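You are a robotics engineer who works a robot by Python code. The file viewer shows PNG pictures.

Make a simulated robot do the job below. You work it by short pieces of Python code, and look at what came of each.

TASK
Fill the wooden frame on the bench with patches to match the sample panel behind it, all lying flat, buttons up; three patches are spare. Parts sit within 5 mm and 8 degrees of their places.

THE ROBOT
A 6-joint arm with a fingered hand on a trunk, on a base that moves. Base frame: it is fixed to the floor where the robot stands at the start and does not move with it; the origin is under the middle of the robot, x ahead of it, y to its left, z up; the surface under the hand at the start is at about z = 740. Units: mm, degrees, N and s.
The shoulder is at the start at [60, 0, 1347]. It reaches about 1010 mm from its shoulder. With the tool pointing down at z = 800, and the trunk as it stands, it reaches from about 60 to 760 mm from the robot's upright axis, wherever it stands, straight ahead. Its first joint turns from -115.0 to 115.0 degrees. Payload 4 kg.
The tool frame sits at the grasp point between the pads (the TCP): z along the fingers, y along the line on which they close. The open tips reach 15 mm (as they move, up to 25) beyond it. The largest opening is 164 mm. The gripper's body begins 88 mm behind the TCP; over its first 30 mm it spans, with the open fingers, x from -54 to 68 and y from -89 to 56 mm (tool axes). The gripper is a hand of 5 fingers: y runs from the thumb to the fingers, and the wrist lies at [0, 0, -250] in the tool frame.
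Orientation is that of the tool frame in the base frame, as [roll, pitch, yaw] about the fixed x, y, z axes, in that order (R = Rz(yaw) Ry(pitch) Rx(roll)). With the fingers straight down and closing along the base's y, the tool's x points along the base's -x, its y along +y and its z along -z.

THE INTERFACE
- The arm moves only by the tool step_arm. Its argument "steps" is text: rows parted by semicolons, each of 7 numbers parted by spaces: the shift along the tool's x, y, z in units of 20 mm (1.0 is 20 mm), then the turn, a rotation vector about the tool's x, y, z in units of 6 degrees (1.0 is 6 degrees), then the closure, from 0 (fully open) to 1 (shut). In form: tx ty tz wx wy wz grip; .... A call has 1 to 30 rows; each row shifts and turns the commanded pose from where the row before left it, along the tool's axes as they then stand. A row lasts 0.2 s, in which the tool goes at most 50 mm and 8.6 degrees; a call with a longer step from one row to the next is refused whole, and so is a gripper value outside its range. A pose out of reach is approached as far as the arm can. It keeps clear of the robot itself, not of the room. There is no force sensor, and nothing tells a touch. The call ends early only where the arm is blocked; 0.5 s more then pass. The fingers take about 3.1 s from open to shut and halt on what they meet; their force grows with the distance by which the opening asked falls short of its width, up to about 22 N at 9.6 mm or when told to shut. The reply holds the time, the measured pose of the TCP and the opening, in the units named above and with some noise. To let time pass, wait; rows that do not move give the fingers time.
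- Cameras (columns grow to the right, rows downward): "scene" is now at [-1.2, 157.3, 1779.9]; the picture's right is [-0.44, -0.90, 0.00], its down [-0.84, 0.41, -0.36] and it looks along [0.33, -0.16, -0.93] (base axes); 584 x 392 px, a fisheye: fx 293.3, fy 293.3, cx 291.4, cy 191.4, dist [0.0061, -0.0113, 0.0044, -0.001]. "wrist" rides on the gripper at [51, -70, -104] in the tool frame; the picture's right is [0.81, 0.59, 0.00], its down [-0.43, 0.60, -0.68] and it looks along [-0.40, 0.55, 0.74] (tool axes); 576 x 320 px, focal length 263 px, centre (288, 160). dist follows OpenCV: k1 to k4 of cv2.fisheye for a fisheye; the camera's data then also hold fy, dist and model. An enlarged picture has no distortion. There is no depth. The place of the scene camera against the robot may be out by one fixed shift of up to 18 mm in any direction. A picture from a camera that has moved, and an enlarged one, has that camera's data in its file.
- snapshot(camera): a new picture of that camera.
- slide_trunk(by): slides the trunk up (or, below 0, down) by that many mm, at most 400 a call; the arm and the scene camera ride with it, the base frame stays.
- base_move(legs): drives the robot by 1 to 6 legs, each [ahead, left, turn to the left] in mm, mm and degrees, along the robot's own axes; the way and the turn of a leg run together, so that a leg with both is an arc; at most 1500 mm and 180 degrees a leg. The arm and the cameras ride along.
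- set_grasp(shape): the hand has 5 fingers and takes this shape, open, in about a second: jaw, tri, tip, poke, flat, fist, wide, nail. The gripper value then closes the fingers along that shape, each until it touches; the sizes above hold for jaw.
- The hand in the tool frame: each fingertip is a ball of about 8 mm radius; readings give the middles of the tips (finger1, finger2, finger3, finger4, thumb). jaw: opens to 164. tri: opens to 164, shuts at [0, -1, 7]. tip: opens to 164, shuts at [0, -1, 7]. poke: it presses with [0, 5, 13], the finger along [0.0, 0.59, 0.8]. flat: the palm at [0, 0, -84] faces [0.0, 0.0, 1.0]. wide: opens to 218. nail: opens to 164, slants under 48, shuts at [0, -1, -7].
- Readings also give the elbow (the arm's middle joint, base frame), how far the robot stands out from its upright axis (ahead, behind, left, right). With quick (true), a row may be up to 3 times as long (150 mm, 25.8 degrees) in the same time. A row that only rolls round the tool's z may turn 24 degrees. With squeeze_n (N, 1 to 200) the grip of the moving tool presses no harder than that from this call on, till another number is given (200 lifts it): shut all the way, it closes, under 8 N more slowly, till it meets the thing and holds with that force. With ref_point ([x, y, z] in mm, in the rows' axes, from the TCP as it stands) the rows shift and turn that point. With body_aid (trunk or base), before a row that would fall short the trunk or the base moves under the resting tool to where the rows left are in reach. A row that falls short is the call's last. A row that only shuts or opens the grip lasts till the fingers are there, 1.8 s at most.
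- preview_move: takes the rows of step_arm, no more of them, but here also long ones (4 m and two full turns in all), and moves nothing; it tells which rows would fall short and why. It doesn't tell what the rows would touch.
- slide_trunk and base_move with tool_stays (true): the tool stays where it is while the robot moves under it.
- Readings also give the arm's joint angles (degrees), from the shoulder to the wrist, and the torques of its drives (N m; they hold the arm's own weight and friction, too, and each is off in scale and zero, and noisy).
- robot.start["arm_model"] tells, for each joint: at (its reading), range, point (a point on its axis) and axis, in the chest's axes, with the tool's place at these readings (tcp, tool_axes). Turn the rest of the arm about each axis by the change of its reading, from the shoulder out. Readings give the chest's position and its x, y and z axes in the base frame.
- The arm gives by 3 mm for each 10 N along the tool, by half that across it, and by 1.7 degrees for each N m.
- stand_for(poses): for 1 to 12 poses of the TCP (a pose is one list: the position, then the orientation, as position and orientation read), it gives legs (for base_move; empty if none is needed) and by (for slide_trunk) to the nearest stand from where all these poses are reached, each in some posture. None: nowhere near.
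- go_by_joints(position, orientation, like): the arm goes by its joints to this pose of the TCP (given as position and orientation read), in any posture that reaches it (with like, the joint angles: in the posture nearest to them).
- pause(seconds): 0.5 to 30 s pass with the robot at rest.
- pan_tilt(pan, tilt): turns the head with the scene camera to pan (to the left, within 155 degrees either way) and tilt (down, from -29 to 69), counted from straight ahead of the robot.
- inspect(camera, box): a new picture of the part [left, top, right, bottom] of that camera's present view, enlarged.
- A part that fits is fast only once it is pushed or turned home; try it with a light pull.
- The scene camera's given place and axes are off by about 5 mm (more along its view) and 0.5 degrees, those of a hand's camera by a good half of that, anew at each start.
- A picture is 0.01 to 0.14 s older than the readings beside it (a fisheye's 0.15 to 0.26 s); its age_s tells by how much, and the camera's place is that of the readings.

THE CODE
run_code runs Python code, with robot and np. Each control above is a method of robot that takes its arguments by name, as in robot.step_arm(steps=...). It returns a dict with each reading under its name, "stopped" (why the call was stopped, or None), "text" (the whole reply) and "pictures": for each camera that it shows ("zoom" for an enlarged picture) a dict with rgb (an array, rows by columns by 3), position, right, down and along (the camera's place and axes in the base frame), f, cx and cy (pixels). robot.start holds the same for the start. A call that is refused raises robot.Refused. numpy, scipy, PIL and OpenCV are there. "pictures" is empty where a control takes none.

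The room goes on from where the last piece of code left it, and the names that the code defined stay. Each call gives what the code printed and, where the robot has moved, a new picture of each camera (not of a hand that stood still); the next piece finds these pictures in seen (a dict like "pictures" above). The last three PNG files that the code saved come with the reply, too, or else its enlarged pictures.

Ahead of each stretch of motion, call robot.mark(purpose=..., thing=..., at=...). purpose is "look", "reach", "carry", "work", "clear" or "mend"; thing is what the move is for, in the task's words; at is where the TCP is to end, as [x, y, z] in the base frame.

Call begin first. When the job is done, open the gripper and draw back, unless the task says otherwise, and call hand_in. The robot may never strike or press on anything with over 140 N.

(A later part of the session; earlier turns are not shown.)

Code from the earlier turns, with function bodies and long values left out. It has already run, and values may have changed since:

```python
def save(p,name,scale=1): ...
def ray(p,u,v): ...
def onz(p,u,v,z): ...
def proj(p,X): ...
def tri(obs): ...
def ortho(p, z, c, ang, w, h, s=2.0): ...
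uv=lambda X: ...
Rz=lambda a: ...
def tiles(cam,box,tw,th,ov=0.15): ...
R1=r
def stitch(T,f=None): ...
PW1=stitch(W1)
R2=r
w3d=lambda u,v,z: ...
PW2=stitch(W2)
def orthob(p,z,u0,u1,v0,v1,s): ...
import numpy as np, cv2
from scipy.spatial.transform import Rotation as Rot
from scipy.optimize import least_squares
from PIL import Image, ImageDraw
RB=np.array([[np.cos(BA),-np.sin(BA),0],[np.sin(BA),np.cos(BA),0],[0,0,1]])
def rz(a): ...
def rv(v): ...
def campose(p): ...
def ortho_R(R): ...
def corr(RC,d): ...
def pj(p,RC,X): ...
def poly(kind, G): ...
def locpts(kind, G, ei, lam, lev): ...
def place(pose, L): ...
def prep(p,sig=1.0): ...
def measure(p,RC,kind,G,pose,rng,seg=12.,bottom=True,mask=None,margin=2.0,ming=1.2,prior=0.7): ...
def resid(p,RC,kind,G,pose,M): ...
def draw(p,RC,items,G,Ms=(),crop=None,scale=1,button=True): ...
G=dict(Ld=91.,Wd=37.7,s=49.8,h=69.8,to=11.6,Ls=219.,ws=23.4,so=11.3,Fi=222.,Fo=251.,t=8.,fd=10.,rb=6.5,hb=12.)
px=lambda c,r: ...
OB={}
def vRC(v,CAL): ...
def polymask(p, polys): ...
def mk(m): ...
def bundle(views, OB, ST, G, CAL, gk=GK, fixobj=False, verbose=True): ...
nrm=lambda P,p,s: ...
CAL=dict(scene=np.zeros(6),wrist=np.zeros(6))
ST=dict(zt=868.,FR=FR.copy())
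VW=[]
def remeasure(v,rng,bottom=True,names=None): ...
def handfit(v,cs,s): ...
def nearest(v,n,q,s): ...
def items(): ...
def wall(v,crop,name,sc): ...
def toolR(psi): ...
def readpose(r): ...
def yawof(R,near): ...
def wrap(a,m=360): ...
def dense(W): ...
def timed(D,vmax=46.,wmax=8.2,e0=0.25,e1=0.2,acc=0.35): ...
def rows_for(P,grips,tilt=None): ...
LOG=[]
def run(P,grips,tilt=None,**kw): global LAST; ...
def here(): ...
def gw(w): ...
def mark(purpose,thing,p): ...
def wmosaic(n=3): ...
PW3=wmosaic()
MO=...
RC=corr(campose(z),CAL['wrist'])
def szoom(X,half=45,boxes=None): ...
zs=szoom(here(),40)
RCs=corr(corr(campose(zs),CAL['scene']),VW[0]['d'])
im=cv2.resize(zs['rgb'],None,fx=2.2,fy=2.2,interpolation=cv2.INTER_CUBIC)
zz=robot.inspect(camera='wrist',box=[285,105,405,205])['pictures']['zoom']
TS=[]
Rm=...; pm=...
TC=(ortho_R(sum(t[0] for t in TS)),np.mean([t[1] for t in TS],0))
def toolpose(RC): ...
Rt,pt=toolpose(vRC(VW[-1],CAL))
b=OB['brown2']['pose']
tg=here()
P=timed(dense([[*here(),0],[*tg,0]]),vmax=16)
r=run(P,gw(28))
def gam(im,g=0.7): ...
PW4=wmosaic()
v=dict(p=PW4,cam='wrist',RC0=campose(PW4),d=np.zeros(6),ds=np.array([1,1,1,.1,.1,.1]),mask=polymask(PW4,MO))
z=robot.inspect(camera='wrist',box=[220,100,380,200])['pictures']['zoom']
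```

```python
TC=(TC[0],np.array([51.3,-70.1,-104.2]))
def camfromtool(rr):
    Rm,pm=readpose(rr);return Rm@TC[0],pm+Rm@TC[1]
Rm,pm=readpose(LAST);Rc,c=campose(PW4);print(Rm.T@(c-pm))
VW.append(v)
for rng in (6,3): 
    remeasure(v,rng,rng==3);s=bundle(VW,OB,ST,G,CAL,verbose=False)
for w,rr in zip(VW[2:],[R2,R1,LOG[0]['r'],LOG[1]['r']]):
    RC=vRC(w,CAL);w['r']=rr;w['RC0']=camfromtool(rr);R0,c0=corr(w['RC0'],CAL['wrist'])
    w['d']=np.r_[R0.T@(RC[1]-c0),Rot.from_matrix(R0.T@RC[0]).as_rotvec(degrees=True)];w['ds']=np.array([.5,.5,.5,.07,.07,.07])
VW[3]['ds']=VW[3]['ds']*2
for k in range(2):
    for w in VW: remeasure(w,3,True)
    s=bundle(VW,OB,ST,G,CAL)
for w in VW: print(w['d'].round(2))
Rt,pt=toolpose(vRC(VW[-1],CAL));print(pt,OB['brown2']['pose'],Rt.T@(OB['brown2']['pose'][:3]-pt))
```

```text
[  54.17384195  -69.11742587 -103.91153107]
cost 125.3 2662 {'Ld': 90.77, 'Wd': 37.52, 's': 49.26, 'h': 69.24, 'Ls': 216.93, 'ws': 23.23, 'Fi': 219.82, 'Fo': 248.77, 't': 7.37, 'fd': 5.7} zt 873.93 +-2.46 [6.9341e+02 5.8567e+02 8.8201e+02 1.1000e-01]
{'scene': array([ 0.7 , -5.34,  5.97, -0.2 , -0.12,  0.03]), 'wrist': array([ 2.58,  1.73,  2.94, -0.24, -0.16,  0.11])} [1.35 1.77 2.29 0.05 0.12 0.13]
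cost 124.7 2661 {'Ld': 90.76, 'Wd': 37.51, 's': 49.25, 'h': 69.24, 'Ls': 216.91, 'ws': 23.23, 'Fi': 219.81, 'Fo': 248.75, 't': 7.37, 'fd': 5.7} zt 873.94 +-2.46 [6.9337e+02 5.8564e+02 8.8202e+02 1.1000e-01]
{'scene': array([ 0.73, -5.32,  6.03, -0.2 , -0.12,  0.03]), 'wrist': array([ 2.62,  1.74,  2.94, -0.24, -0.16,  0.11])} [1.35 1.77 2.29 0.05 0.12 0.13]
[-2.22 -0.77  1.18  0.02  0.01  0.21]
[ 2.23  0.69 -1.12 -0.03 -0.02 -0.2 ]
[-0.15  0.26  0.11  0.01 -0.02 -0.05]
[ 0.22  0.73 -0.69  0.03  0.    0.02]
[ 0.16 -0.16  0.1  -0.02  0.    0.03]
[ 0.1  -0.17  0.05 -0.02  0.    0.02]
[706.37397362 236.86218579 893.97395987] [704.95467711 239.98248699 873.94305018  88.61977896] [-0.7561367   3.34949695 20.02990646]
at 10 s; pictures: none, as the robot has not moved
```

```python
b=OB['brown2']['pose']
tg=here();tg[:3]+=np.array([b[0],b[1],b[2]+16])-pt
mark('reach','brown strip patch',tg)
r=run([tg],gw(28));print(r['fingertips'],r['joint torques'])
def closeup(name='b.png',box=[220,80,380,200]):
    z=robot.inspect(camera='wrist',box=box)['pictures']['zoom']
    Image.fromarray(gam(cv2.resize(z['rgb'],None,fx=2.2,fy=2.2,interpolation=cv2.INTER_CUBIC),.55)).save(name);return z
z=closeup()
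```

```text
t 10.8 rows 1 cmd [704.6  239.45 889.15 216.  ] meas-cmd [-0.37  0.69  0.45] [-0.12  0.16  0.  ] w 27.7  
[[108.6, -34.7, -8.0], [13.4, 18.2, 6.0], [-13.1, 18.1, 6.5], [-110.4, -36.2, -9.2], [0.0, -21.8, 6.4]] [-0.27, -20.25, -2.03, -4.06, 0.27, 0.13, 0.05]
at 11 s; pictures: scene, wrist, b.png
```

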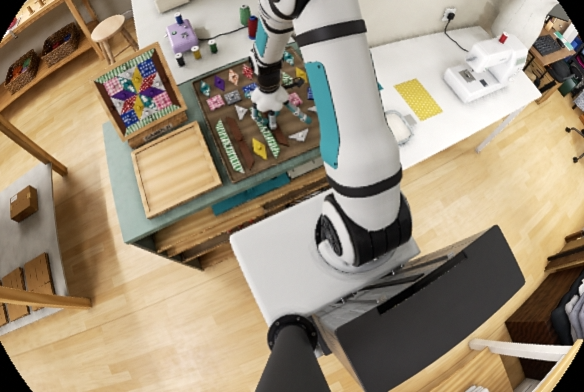

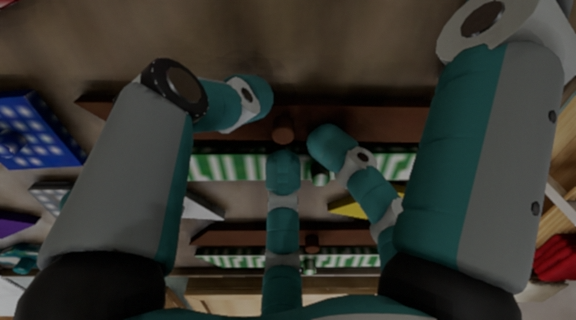

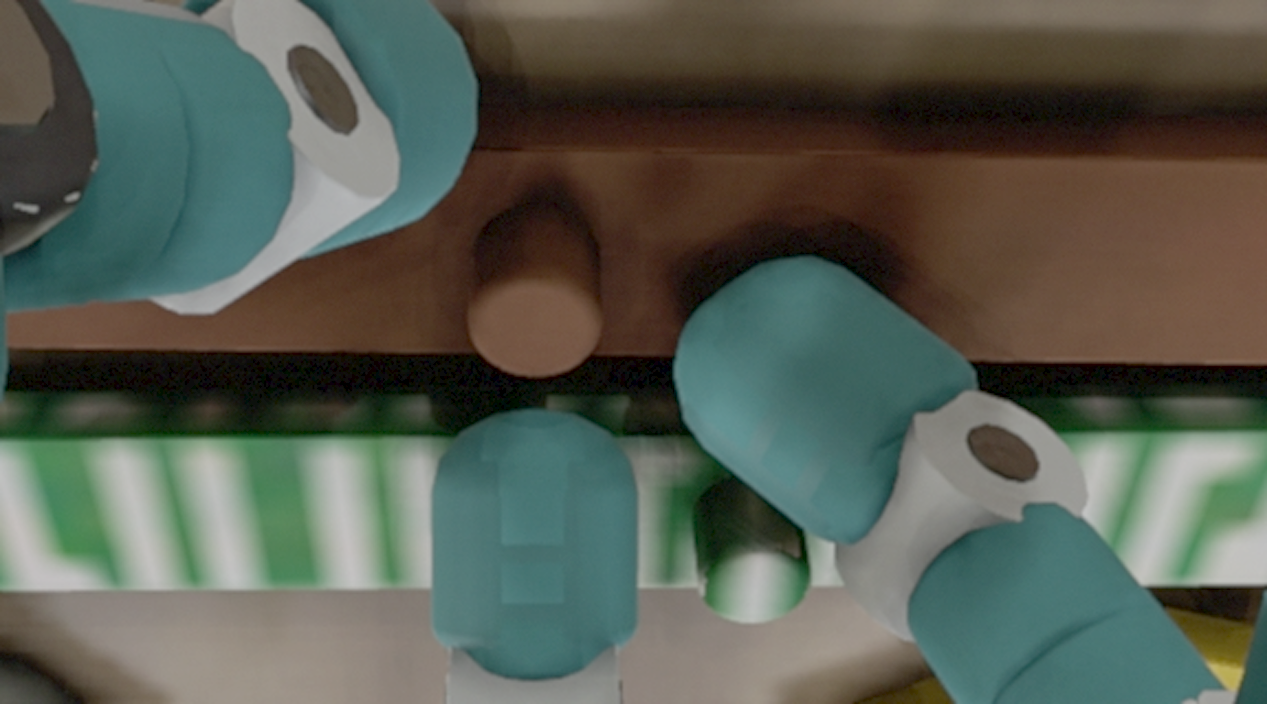

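```python
r=run([here()],1.0,squeeze_n=10);print(r['fingertips'],r['joint torques'])
z=closeup()
PW5=wmosaic()
v5=dict(p=PW5,cam='wrist',RC0=camfromtool(r),d=np.zeros(6),ds=np.array([.5,.5,.5,.07,.07,.07]),mask=polymask(PW5,MO),r=r)
Image.fromarray(gam(draw(PW5,vRC(v5,CAL),items(),G))).save('a.png')
```

```text
t 12.1 rows 1 cmd [704.6  239.45 889.15 216.  ] meas-cmd [-0.24  0.63  0.45] [-0.12  0.16  0.  ] w 7.5  
[[108.9, -34.9, -5.9], [7.0, 9.5, 7.4], [-8.1, 10.0, 6.6], [-108.0, -35.3, -5.7], [-0.1, -10.9, 6.6]] [-0.86, -19.72, -1.44, -4.54, 0.13, 0.16, 0.12]
at 12 s; pictures: scene, wrist, b.png, a.png
```

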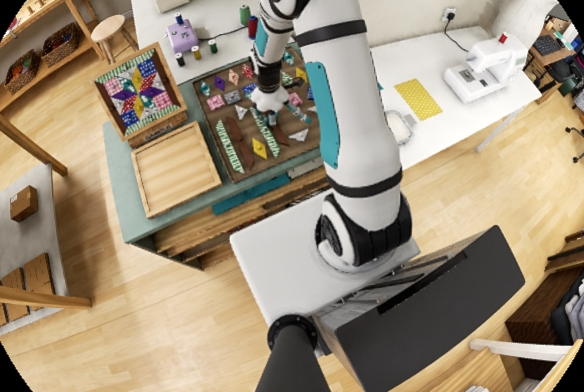

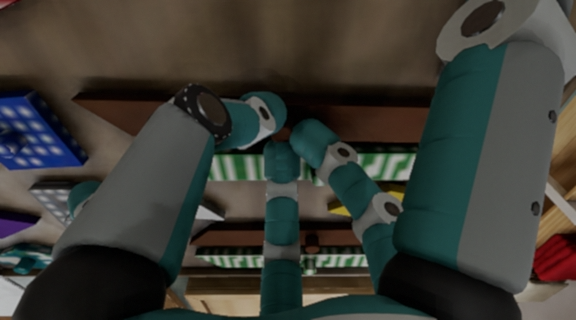

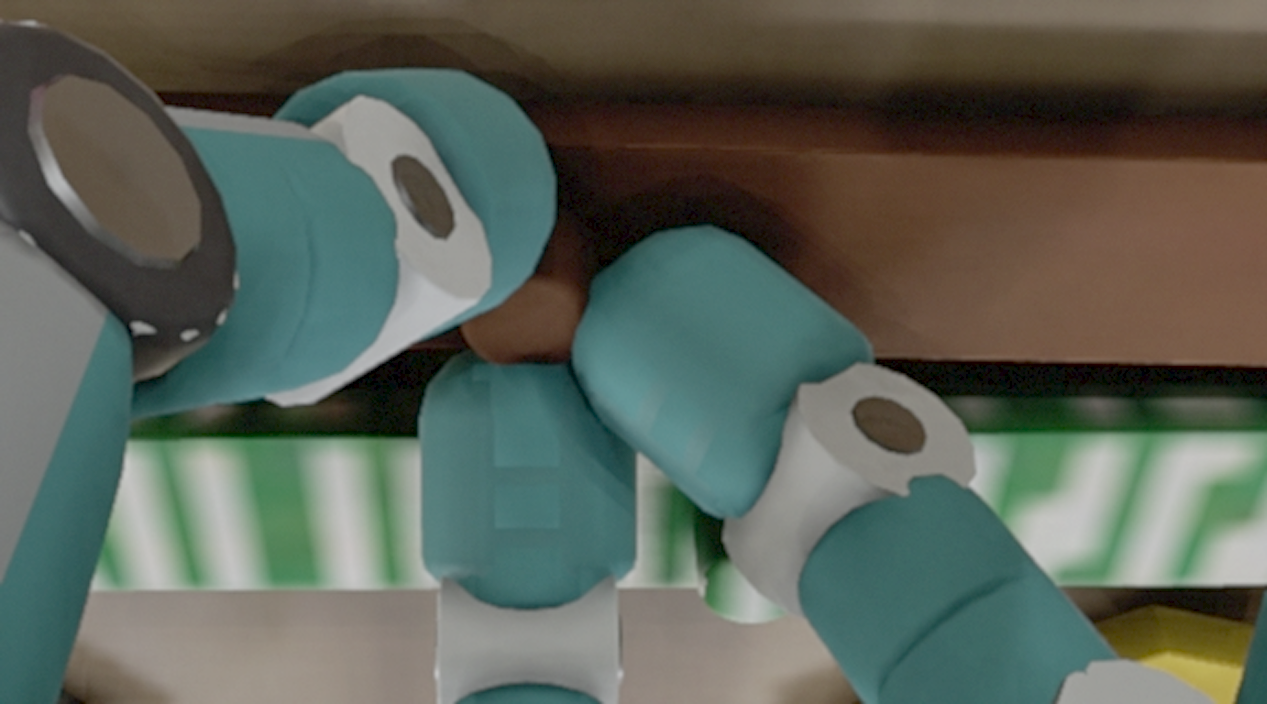

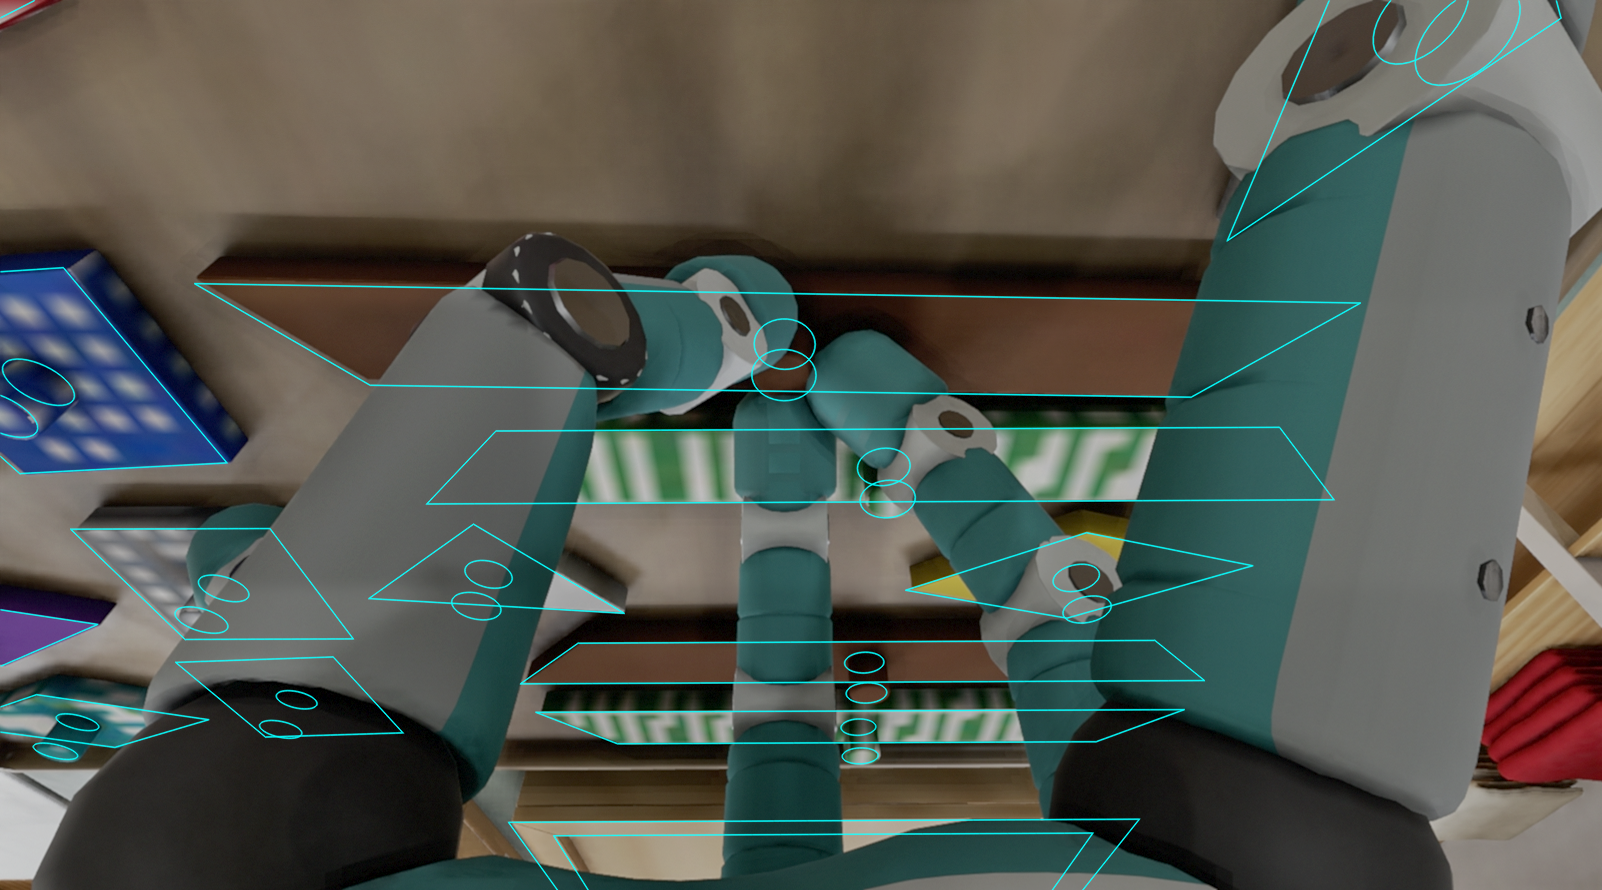

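```python
MC=[nrm([(20,900),(40,810),(85,735),(140,700),(205,590),(182,550),(200,510),(260,497),(290,500),(420,305),(478,268),(505,236),(545,226),(610,268),(665,268),(700,248),(765,255),(803,295),(800,345),(812,345),(850,325),(885,327),(952,385),(995,410),(1005,450),(1065,530),(1110,535),(1215,215),(1228,175),(1208,140),(1225,85),(1310,-5),(1610,-5),(1610,240),(1585,250),(1480,800),(1460,900),(1035,900),(1035,810),(1000,690),(972,625),(950,570),(905,515),(875,475),(843,452),(843,500),(838,690),(848,860),(718,860),(726,410),(722,405),(680,422),(605,425),(590,460),(500,790),(470,815),(470,900)],PW5,1),MO[3]]
src4='''
from scipy.spatial import ConvexHull
def sil(p,RC,kind,G,pose,body=True,grow=0.):
    out=[];a=np.linspace(0,2*np.pi,16,endpoint=False)
    L=np.array([[(G['rb']+.6)*np.cos(t),(G['rb']+.6)*np.sin(t),z] for t in a for z in (0,G['hb']+.3)])
    sets=[L]
    if body:
        P=poly(kind,G);sets.append(np.array([[*q,z] for q in P for z in (0,-G['t'])]))
    for L in sets:
        X=place(pose,L)
        if (((X-RC[1])@RC[0][:,2])<15).any(): continue
        q=pj(p,RC,X);out.append(q[ConvexHull(q).vertices])
    return out
def viewmask(v,RC,held=None,base=None):
    m=v['mask0'].copy() if v.get('mask0') is not None else np.zeros(v['p']['rgb'].shape[:2],np.uint8)
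    for n,o in OB.items():
        if o.get('held'): continue
        for q in sil(v['p'],RC,o['kind'],G,o['pose'],body=False):
            if abs(q).max()<2e4: cv2.fillPoly(m,[np.round(q).astype(np.int32)],1)
    if held is not None:
        h=np.zeros_like(m)
        for q in sil(v['p'],RC,held[0],G,held[1]): cv2.fillPoly(h,[np.round(q).astype(np.int32)],1)
        m|=cv2.dilate(h,np.ones((11,11),np.uint8))
    return m
def rob(r): return np.sign(r)*np.sqrt(np.log1p(r*r))
def fitpose(p,RC,kind,pose,mask,rngs=(10,5,3,3),sd=(3,3,1.5,3,1,1),bottom=False,seg=8.):
    p0=np.r_[pose,0,0][:6].astype(float);x=p0.copy();sd=np.array(sd,float)
    for rng in rngs:
        M=measure(p,RC,kind,G,x,rng,bottom=bottom and rng<=3,mask=mk(mask),seg=seg)
        if len(M)<3: return x,M,np.full(6,99.),99
        sig=max(0.6,rng/4)
        s=least_squares(lambda y:np.r_[rob(resid(p,RC,kind,G,y,M)/sig),(y-p0)/sd],x);x=s.x
    r=resid(p,RC,kind,G,x,M)
    return x,M,np.sqrt(np.diag(np.linalg.inv(s.jac.T@s.jac))),float(np.sqrt(np.mean(r**2)))
def locate(v,names,held=None,rngs=(8,4,3,3),frame=True):
    for rng in rngs:
        RC=vRC(v,CAL);v['mask']=viewmask(v,RC,held);m=mk(v['mask'])
        v['M']={n:measure(v['p'],RC,OB[n]['kind'],G,OB[n]['pose'],rng,bottom=False,mask=m) for n in names}
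        if frame:
            for k in ('fi','fo'): v['M'][k]=measure(v['p'],RC,k,G,ST['FR'],rng,bottom=False,mask=m,seg=12)
        sig=max(0.7,rng/4)
        def f(d):
            RC=corr(corr(v['RC0'],CAL[v['cam']]),d)
            R=[resid(v['p'],RC,n if n in('fi','fo') else OB[n]['kind'],G,ST['FR'] if n in('fi','fo') else OB[n]['pose'],M) for n,M in v['M'].items() if len(M)]
            return np.r_[rob(np.concatenate(R)/sig),d/v['ds']]
        s=least_squares(f,v['d']);v['d']=s.x
    return vRC(v,CAL),len(s.fun)-6,float(np.sqrt(np.mean(s.fun[:-6]**2))*sig)
def pose2T(x):
    x=np.r_[x,0,0][:6];return rz(x[3])@rv([x[4],x[5],0]),x[:3].copy()
def T2pose(R,p,near=0):
    s=least_squares(lambda y:(rz(y[0])@rv([y[1],y[2],0])-R).ravel(),[yawof(R,near),0,0]);return np.r_[p,s.x]
def intool(RC,x):
    Rt,pt=toolpose(RC);R,p=pose2T(x);return Rt.T@R,Rt.T@(p-pt)
def fromtool(RC,H,near=0):
    Rt,pt=toolpose(RC);return T2pose(Rt@H[0],pt+Rt@H[1],near)
def wview(closed,n=3):
    p=wmosaic(n)
    return dict(p=p,cam='wrist',RC0=camfromtool(LAST),d=np.zeros(6),ds=np.array([1,1,1,.1,.1,.1]),mask0=polymask(p,MC if closed else MO),r={k:x for k,x in LAST.items() if k!='pictures'},cmd=here())
def still(): return [n for n,o in OB.items() if not o.get('held')]
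def items(): return [(o['kind'],o['pose']) for o in OB.values() if not o.get('held')]+[('fi',ST['FR']),('fo',ST['FR'])]
'''
open('tk4.py','w').write(src4);exec(src4)
v5['mask0']=polymask(PW5,MC);OB['brown2']['held']=True
RC,n,rms=locate(v5,still(),('s',OB['brown2']['pose']));print(v5['d'].round(2),n,rms)
x,M,sd,rms=fitpose(PW5,RC,'s',OB['brown2']['pose'],v5['mask0']);print(x.round(2),OB['brown2']['pose'].round(2),sd.round(2),rms,len(M))
H=intool(RC,x);print('in tool',H[1].round(2))
slot_guess=place(ST['FR'],np.array([[0,-97.5,0]]))[0]
mark('carry','brown strip patch',[slot_guess[0],slot_guess[1],900])
h=here();r=run([h+[0,0,4,0],h+[0,0,14,0],h+[0,0,24,0]],1.0)
v6=wview(True);RC=vRC(v6,CAL);x0=fromtool(RC,H,88)
RC,n,rms=locate(v6,still(),('s',x0));print(v6['d'].round(2),n,rms)
x,M,sd,rms=fitpose(v6['p'],RC,'s',fromtool(RC,H,88),v6['mask0']);print(x.round(2),sd.round(2),rms,len(M))
H=intool(RC,x);print('in tool',H[1].round(2))
Image.fromarray(gam(draw(v6['p'],RC,items()+[('s',x,(255,255,0))],G,list(v6['M'].values())+[M]))).save('a.png')
```

```text
[-0.64  0.01 -0.28 -0.02 -0.01  0.05] 73 0.3109265241479963
[7.0499e+02 2.3971e+02 8.7391e+02 8.8180e+01 1.0000e-02 7.0000e-02] [704.95 239.98 873.94  88.62] [1.68 0.78 1.34 0.53 0.88 0.7 ] 0.15004245290101798 18
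in tool [ 0.08 -0.17 15.92]
t 13.2 rows 3 cmd [704.6  239.45 913.15 216.  ] meas-cmd [-1.22  1.55 -0.35] [-0.12  0.16  0.  ] w 8.4  
[-1.4  -0.34 -1.19 -0.02 -0.01  0.01] 105 0.2953009224678956
[ 7.0485e+02  2.4065e+02  8.9691e+02  8.8910e+01 -4.6000e-01  9.7000e-01] [1.64 0.62 0.95 0.47 0.75 0.64] 0.2336385167730034 22
in tool [-0.49  0.52 16.57]
at 13 s; pictures: scene, wrist, a.png
```

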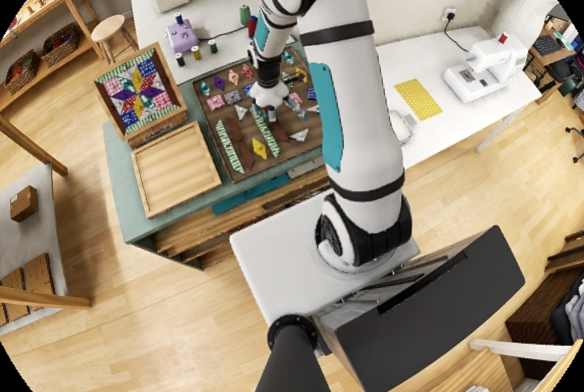

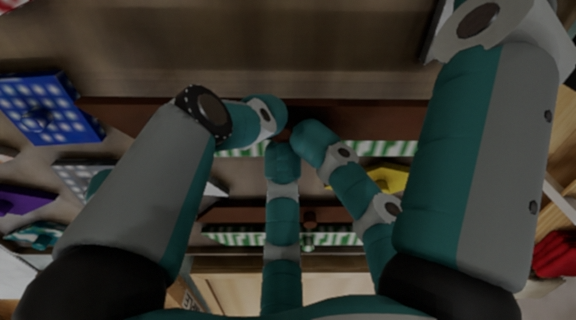

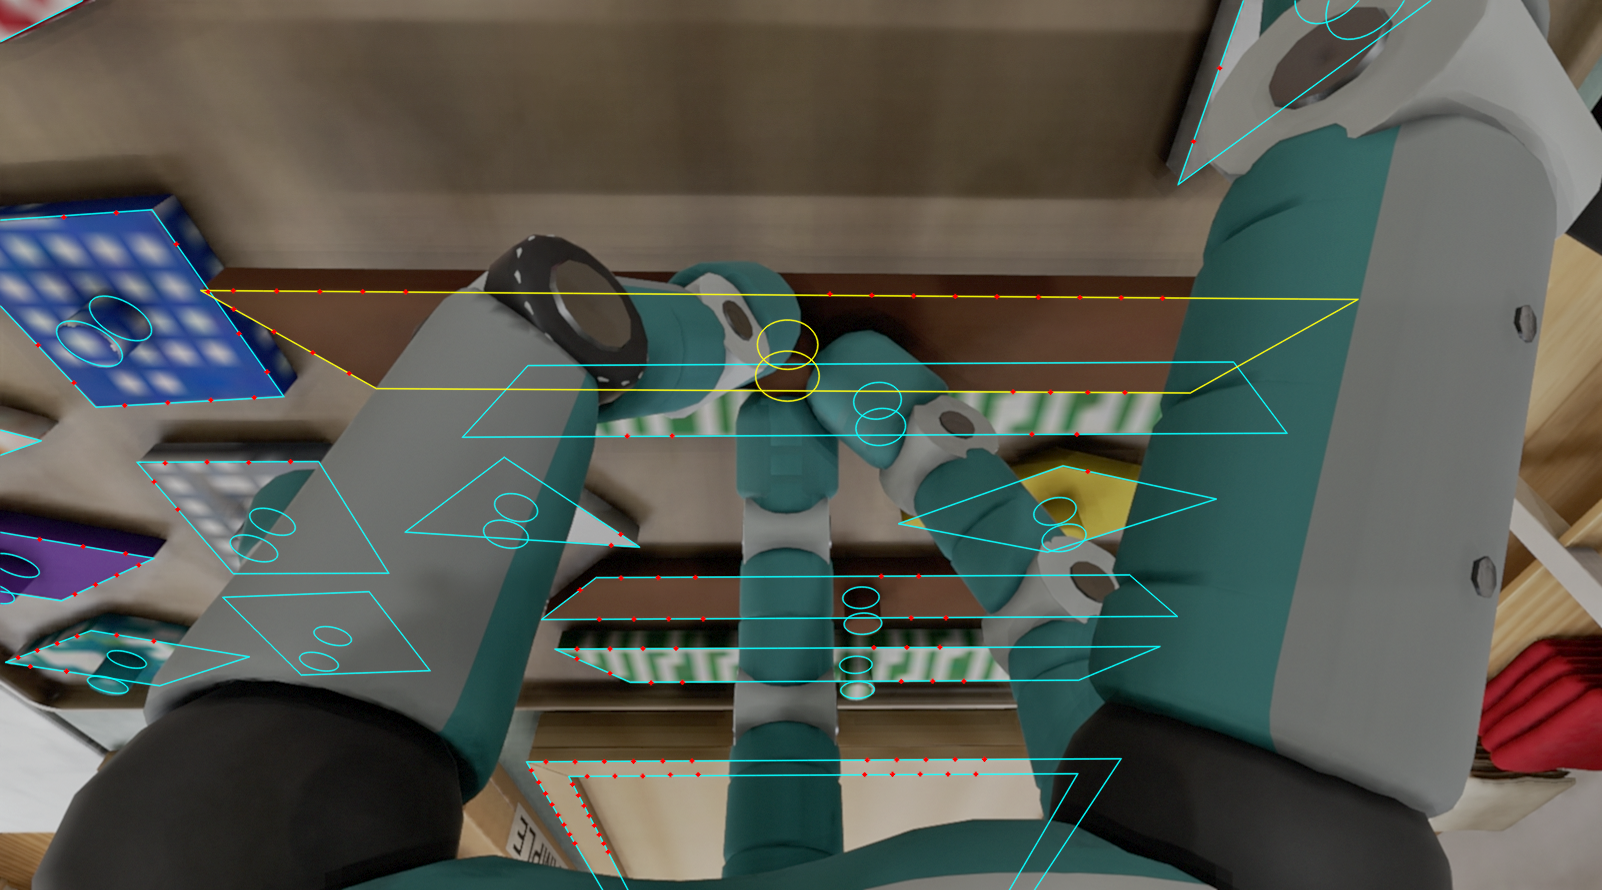

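```python
print(LAST['fingertips'])
for w in VW[4:]+[v5,v6]:
    Rt,pt=toolpose(vRC(w,CAL));print(pt.round(2),round(yawof(Rt,216),2),Rt[:2,2].round(4),(readpose(w['r'])[1]).round(2))
src5='''
def slot(kind,k,inset=0.):
    # pose in the frame's own axes (x away from the robot, y left); k = outward direction in degrees
    hf=G['Fi']/2;inner=hf-0.15-G['ws'];o=rz(k)[:2,0]
    if kind=='s': return np.array([*(o*(hf-0.15-G['so']-inset)),k+180])
    if kind=='t': return np.array([*(o*(inner-0.2-G['to']-inset)),k+180])
    if kind=='q': return np.array([*(o*np.sqrt(2)*(inner-0.2-G['s']/2-inset)),0])
    if kind=='d': return np.array([*(o*(G['Ld']/2+0.55+1.5-inset)),k])
def slotpose(kind,k,inset=0.,dz=0.):
    s=slot(kind,k,inset);F=ST['FR']
    return np.array([*place(F,np.array([[s[0],s[1],0]]))[0][:2],F[2]+ST['proud']+dz,s[2]+F[3]])
SYM=dict(d=180,q=90,t=360,s=360)
def moveto(x,target,kind):
    # tool command that takes the held patch from pose x to target (turn about the upright only)
    h=here();dy=wrap(target[3]-x[3],SYM[kind])
    return h+np.r_[np.asarray(target[:3])-x[:3],dy]
def handpts(closed=True):
    caps=[]
    for az,act in [(-90,1),(54,1),(126,1),(-18,0),(198,0)]:
        e=rz(az)[:,0];Z=np.array([0,0,1.])
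        ch=([(43,-90,13),(40,-42,14),(17,-16,13),(13,6,12)] if closed else [(43,-90,13),(48,-42,14),(27,-16,13),(24,6,12)]) if act else [(43,-90,13),(83,-55,15),(107,-30,14),(115,-6,13)]
        for a,b in zip(ch[:-1],ch[1:]):
            for t in np.linspace(0,1,7):
                c=np.array(a)*(1-t)+np.array(b)*t;caps.append([*(e*c[0]+Z*c[1]),c[2]])
        caps.append([*(e*30+Z*-112),32])
    for z in range(-130,-330,-15): caps.append([0,0,z,45])
    for t in np.linspace(0,1,6): caps.append([*(np.array([58,-80,-112])*t+np.array([15,-20,-150])*(1-t)),22])
    return np.array(caps)
def handmask(p,RC,Rt,pt,closed=True):
    m=np.zeros(p['rgb'].shape[:2],np.uint8);C=handpts(closed);X=pt+C[:,:3]@Rt.T
    q=pj(p,RC,X);rad=(C[:,3]+1.5)*p['f']/((X-RC[1])@RC[0][:,2])*1.08
    for a,b in zip(q,rad): cv2.circle(m,(int(a[0]),int(a[1])),int(b),1,-1)
    return m
def sview(box=(118,108,240,230),n=2):
    l,t,r_,b=box;w=int((r_-l)/n*1.25) if n>1 else r_-l
    T=[robot.inspect(camera='scene',box=[int(x),int(y),int(x)+w,int(y)+w])['pictures']['zoom'] for y in np.linspace(t,b-w,n) for x in np.linspace(l,r_-w,n)]
    p=stitch(T,1760)
    return dict(p=p,cam='scene',RC0=VW[0]['RC0'],d=SD.copy(),ds=np.array([3,3,3,.3,.3,.3]),mask0=None)
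def fitmulti(vs,kind,x0,prior,rngs=(6,4,3,3),bottom=True):
    # vs: located views; prior(x)-> residuals
    x=np.r_[x0,0,0][:6].astype(float)
    for rng in rngs:
        RCs=[vRC(v,CAL) for v in vs]
        Ms=[measure(v['p'],RC,kind,G,x,rng if v['cam']=='wrist' else max(2.5,rng*.6),bottom=bottom and rng<=3 and v['cam']=='wrist',mask=mk(v['mask0']),seg=8.) for v,RC in zip(vs,RCs)]
        sig=max(0.6,rng/4)
        f=lambda y:np.concatenate([rob(resid(v['p'],RC,kind,G,y,M)/sig) for v,RC,M in zip(vs,RCs,Ms) if len(M)]+[prior(y)])
        s=least_squares(f,x);x=s.x
    return x,Ms,np.sqrt(np.diag(np.linalg.inv(s.jac.T@s.jac))),[round(float(np.sqrt(np.mean(resid(v['p'],RC,kind,G,x,M)**2))),2) if len(M) else None for v,RC,M in zip(vs,RCs,Ms)]
def inframe(x):
    F=ST['FR'];return np.r_[rz(-F[3])@(np.asarray(x[:3])-F[:3]),x[3]-F[3],x[4:]]
'''
open('tk5.py','w').write(src5);exec(src5)
SD=VW[0]['d'].copy()
ST['proud']=1.8
T=slotpose('s',-90,inset=1.5,dz=9.5);tg=moveto(x,T,'s');print(T,tg)
h=here()
P=timed(dense([[*h,0],[h[0],h[1],930,h[3],15,60],[tg[0],tg[1],930,tg[3],60,18],[*tg,0]]),vmax=40)
print(P.round(1))
r=run(P,1.0);print(r['fingertips'])
va=wview(True);RC=vRC(va,CAL);x0=fromtool(RC,H,88)
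RC,n,rms=locate(va,still(),('s',x0));print(va['d'].round(2),n,rms)
x0=fromtool(RC,H,88)
vs=sview();RCs=vRC(vs,CAL);vs['mask0']=handmask(vs['p'],RCs,*toolpose(RC))
RCs,n,rms=locate(vs,still(),('s',x0),rngs=(6,4,3));print(vs['d'].round(2),n,rms)
x,Ms,sd,rms=fitmulti([va,vs],'s',x0,lambda y:(y-x0)/[1,1,1,2,1.5,1.5]);print(x0.round(2),x.round(2),sd.round(2),rms,inframe(x).round(2))
Image.fromarray(gam(draw(va['p'],RC,items()+[('s',x,(255,255,0))],G,list(va['M'].values())+[Ms[0]]))).save('a.png')
im=draw(vs['p'],RCs,items()+[('s',x,(255,255,0))],G,list(vs['M'].values())+[Ms[1]]);im[vs['mask0']>0]=im[vs['mask0']>0]*[1,.8,.8]
Image.fromarray(im).save('b.png')
```

```text
[[98.6, -32.2, 0.9], [6.7, 9.6, 6.0], [-7.5, 9.8, 5.7], [-98.4, -31.8, 0.8], [0.2, -10.0, 6.3]]
[703.55 235.46 932.45] 215.98 [-0.0032 -0.0017] [703.72 235.47 932.6 ]
[706.37 236.86 893.97] 215.98 [-0.0032 -0.0017] [706.48 236.92 894.1 ]
[705.01 239.92 889.84] 215.95 [-0.0033 -0.0017] [704.36 240.08 889.6 ]
[704.81 239.98 913.48] 215.98 [-0.0028 -0.0016] [703.38 241.   912.8 ]
[693.55476072 488.95478233 893.31995928  90.10884809] [693.29917982 487.74660909 909.55827862 217.20384129]
[[704.5 242.6 921.1 216. ]
 [703.5 262.6 927.8 216.1]
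 [702.  296.3 930.  216.3]
 [700.4 331.8 930.  216.4]
 [698.8 367.4 930.  216.6]
 [697.2 403.  930.  216.8]
 [695.5 438.5 929.8 217. ]
 [694.1 470.3 926.2 217.1]
 [693.3 486.7 916.5 217.2]
 [693.3 487.7 909.6 217.2]]
t 15.5 rows 10 cmd [693.3  487.75 909.56 217.2 ] meas-cmd [-0.9  -0.04  0.44] [-0.28  0.04 -0.3 ] w 8.3  
[[89.3, -29.3, 5.0], [6.7, 9.6, 6.0], [-7.5, 10.5, 5.6], [-89.2, -28.8, 5.6], [0.2, -10.0, 6.3]]
[-0.95  0.79 -0.15  0.08 -0.06 -0.03] 56 0.349418001250394
[-5.57  0.5   1.04  0.1   0.11  0.21] 144 0.33991827044983636
[ 6.9359e+02  4.8866e+02  8.9396e+02  8.9810e+01 -6.5000e-01  1.2400e+00] [ 6.9383e+02  4.8831e+02  8.9443e+02  8.9780e+01 -1.6000e-01  2.6300e+00] [0.25 0.12 0.19 0.08 0.1  0.38] [0.34, 0.13] [  0.28 -97.33  12.41  89.67  -0.16   2.63]
at 16 s; pictures: scene, wrist, a.png, b.png
```

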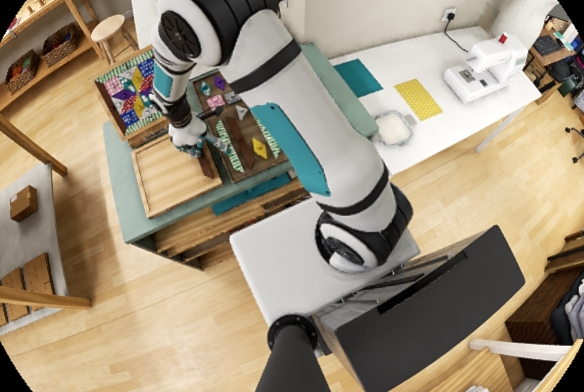

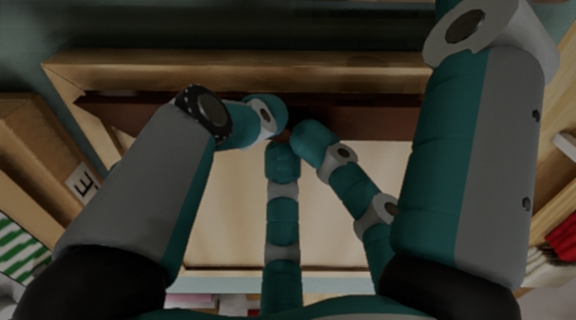

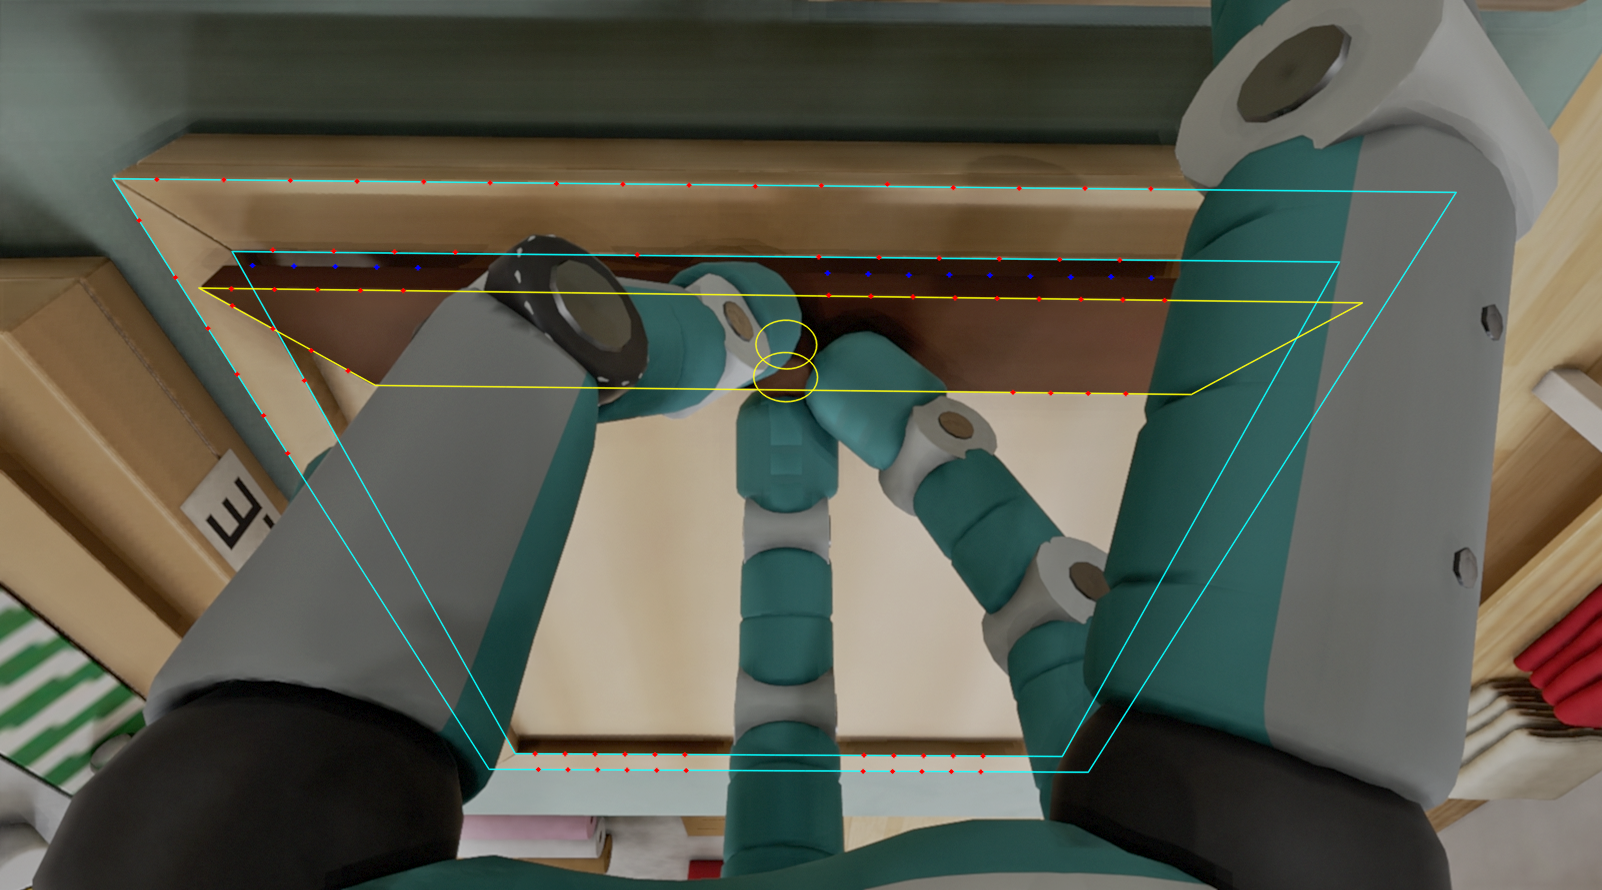

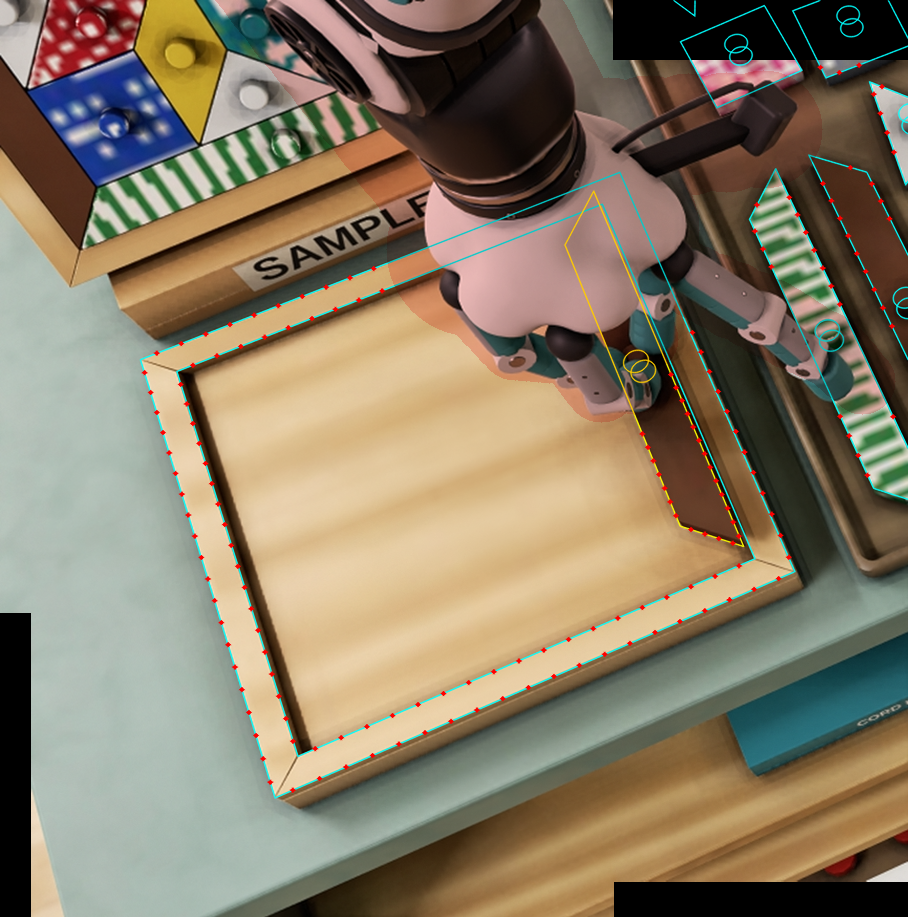

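```python
def both(kind,x0H,near,prior_sd=(1,1,1,2,1.5,1.5),show=True,rw=(8,4,3,3)):
    va=wview(True);RC=vRC(va,CAL);x0=fromtool(RC,x0H,near)
    RC,n,rms=locate(va,still(),(kind,x0),rngs=rw);print('wrist',va['d'].round(2),n,round(rms,2))
    x0=fromtool(RC,x0H,near)
    vs=sview();RCs=vRC(vs,CAL);vs['mask0']=handmask(vs['p'],RCs,*toolpose(RC))
    RCs,n,rms=locate(vs,still(),(kind,x0),rngs=(10,6,4,3));print('scene',vs['d'].round(2),n,round(rms,2))
    x,Ms,sd,rms=fitmulti([va,vs],kind,x0,lambda y:(y-x0)/np.array(prior_sd))
    np.set_printoptions(suppress=True,linewidth=160)
    print('prior',inframe(x0).round(2),'\nfit',inframe(x).round(2),sd.round(2),rms,[len(M) for M in Ms])
    if show:
        Image.fromarray(gam(draw(va['p'],RC,items()+[(kind,x,(255,255,0))],G,list(va['M'].values())+[Ms[0]]))).save('a.png')
        im=draw(vs['p'],RCs,items()+[(kind,x,(255,255,0))],G,list(vs['M'].values())+[Ms[1]]);Image.fromarray(im).save('b.png')
    return x,va,vs
np.set_printoptions(suppress=True,linewidth=160)
H=intool(RC,x);print(H[1])
VA=[va];VSs=[vs]
a=moveto(x,slotpose('s',-90,inset=0.9,dz=6),'s');b=moveto(x,slotpose('s',-90,inset=0.9,dz=0.2),'s');c=moveto(x,slotpose('s',-90,inset=0.,dz=0),'s')
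mark('carry','brown strip patch',c)
r=run([a,(a+b)/2,b,c],1.0);print(r['fingertips'],r['joint torques'])
x,va,vs=both('s',H,90)
```

```text
[-0.47122146  0.08749142 16.10185649]
t 16.5 rows 4 cmd [693.02 486.89 898.95 217.53] meas-cmd [-0.58  0.41  1.15] [-0.14  0.02 -0.13] w 8.3  
[[89.3, -29.3, 5.0], [6.7, 9.6, 6.0], [-7.8, 10.1, 6.7], [-89.2, -28.8, 5.6], [0.2, -10.0, 6.3]] [-0.37, -21.3, -1.56, -5.01, 0.23, 0.22, 0.09]
wrist [-0.98  0.18  0.18  0.1  -0.03 -0.01] 45 0.21
scene [-4.9   0.21  1.1   0.09  0.08  0.21] 141 0.25
prior [  0.27 -97.96   1.83  90.18  -0.14   2.51] 
fit [  1.47 -97.16   0.72  90.1    0.07   1.25] [0.26 0.13 0.2  0.08 0.1  0.4 ] [0.6, 0.23] [25, 24]
at 17 s; pictures: scene, wrist, a.png, b.png
```

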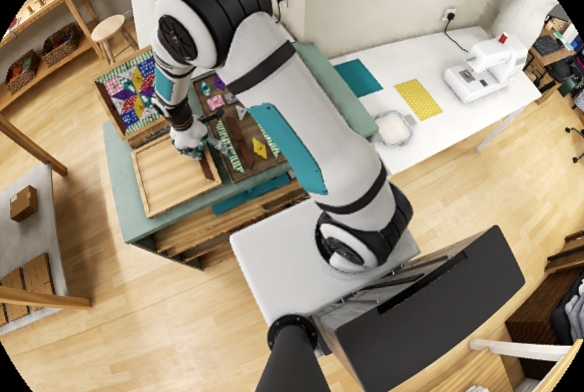

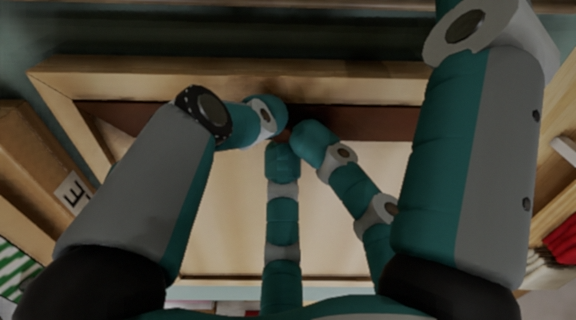

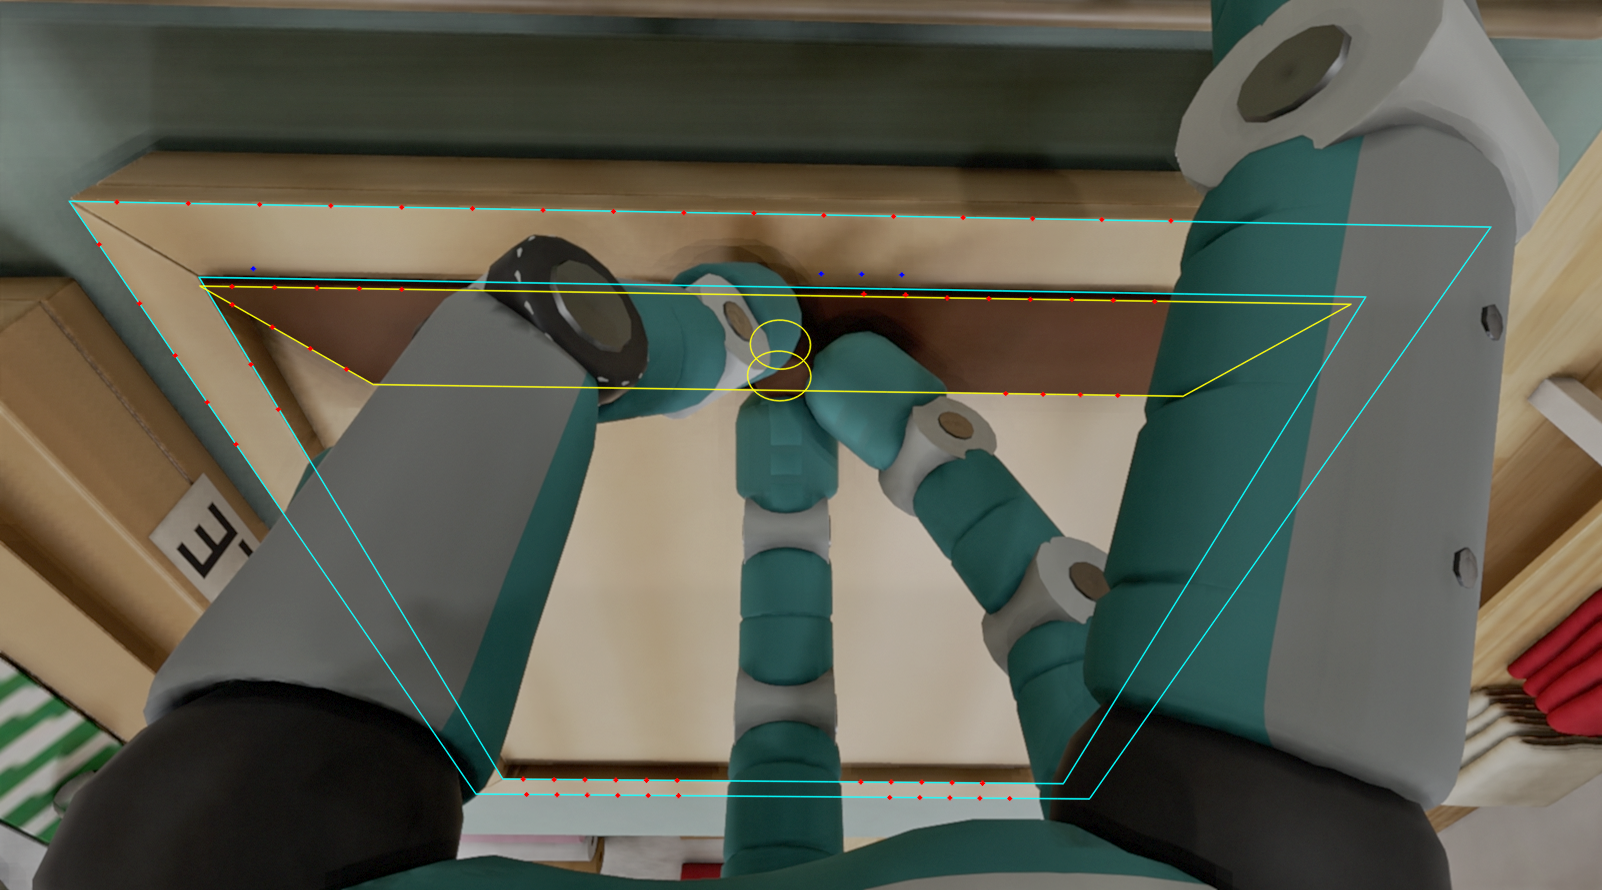

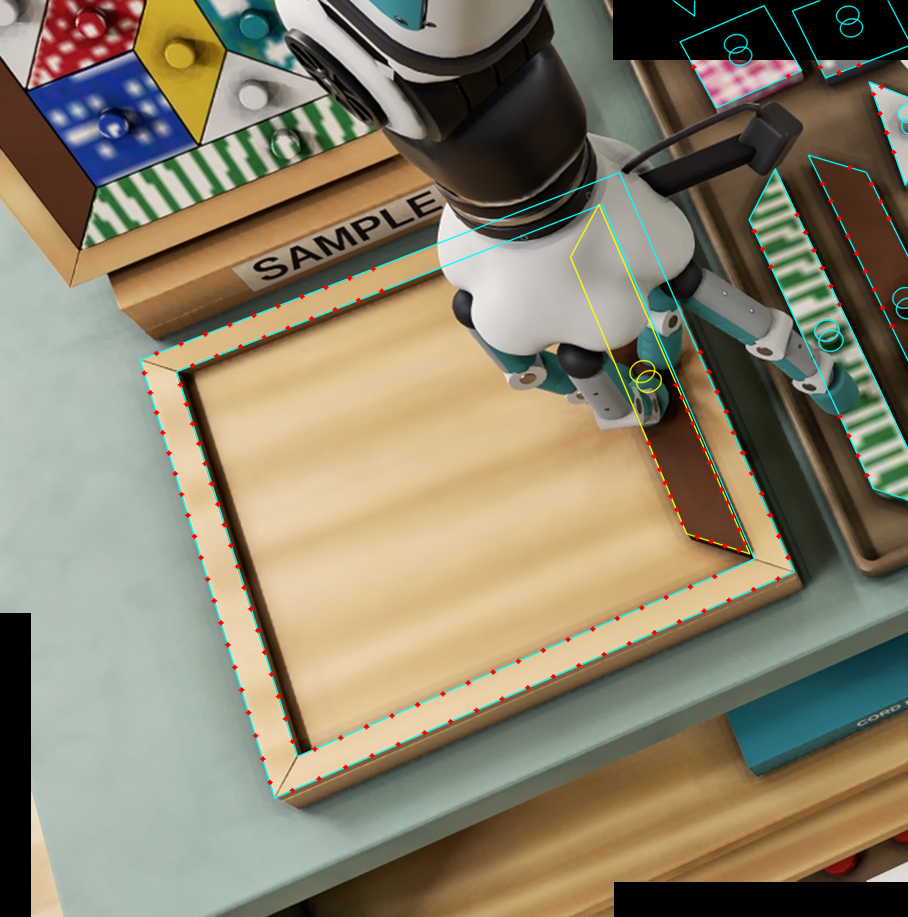

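```python
x0=fromtool(vRC(va,CAL),H,90);xh=fromtool(vRC(VA[0],CAL),H,90)
def cropv(v,X,its,half=(70,45),sc=5,g=.6,Ms=()):
    RC=vRC(v,CAL);q=pj(v['p'],RC,np.array(X[:3]))[0]
    p=dict(v['p']);p['rgb']=gam(p['rgb'],g)
    q=np.clip(q,half,np.array(p['rgb'].shape[1::-1])-half)
    q=q.astype(int)
    return draw(p,RC,its,G,Ms,crop=(q[0]-half[0],q[1]-half[1],q[0]+half[0],q[1]+half[1]),scale=sc)
E=place(ST['FR'],np.array([[-95,-98,4]]))[0]
Image.fromarray(np.vstack([np.hstack([cropv(VSs[0],E,[]),cropv(VSs[0],E,[('s',xh,(255,255,0)),('fi',ST['FR'])])]),np.hstack([cropv(vs,E,[]),cropv(vs,E,[('s',x0,(255,255,0)),('fi',ST['FR'])])])])).save('a.png')
E=place(ST['FR'],np.array([[95,-98,4]]))[0]
Image.fromarray(np.vstack([cropv(va,E,[],(170,80),4),cropv(va,E,[('s',x0,(255,255,0)),('fi',ST['FR']),('fo',ST['FR'])],(170,80),4)])).save('b.png')
```

```text
at 17 s; pictures: a.png, b.png
```

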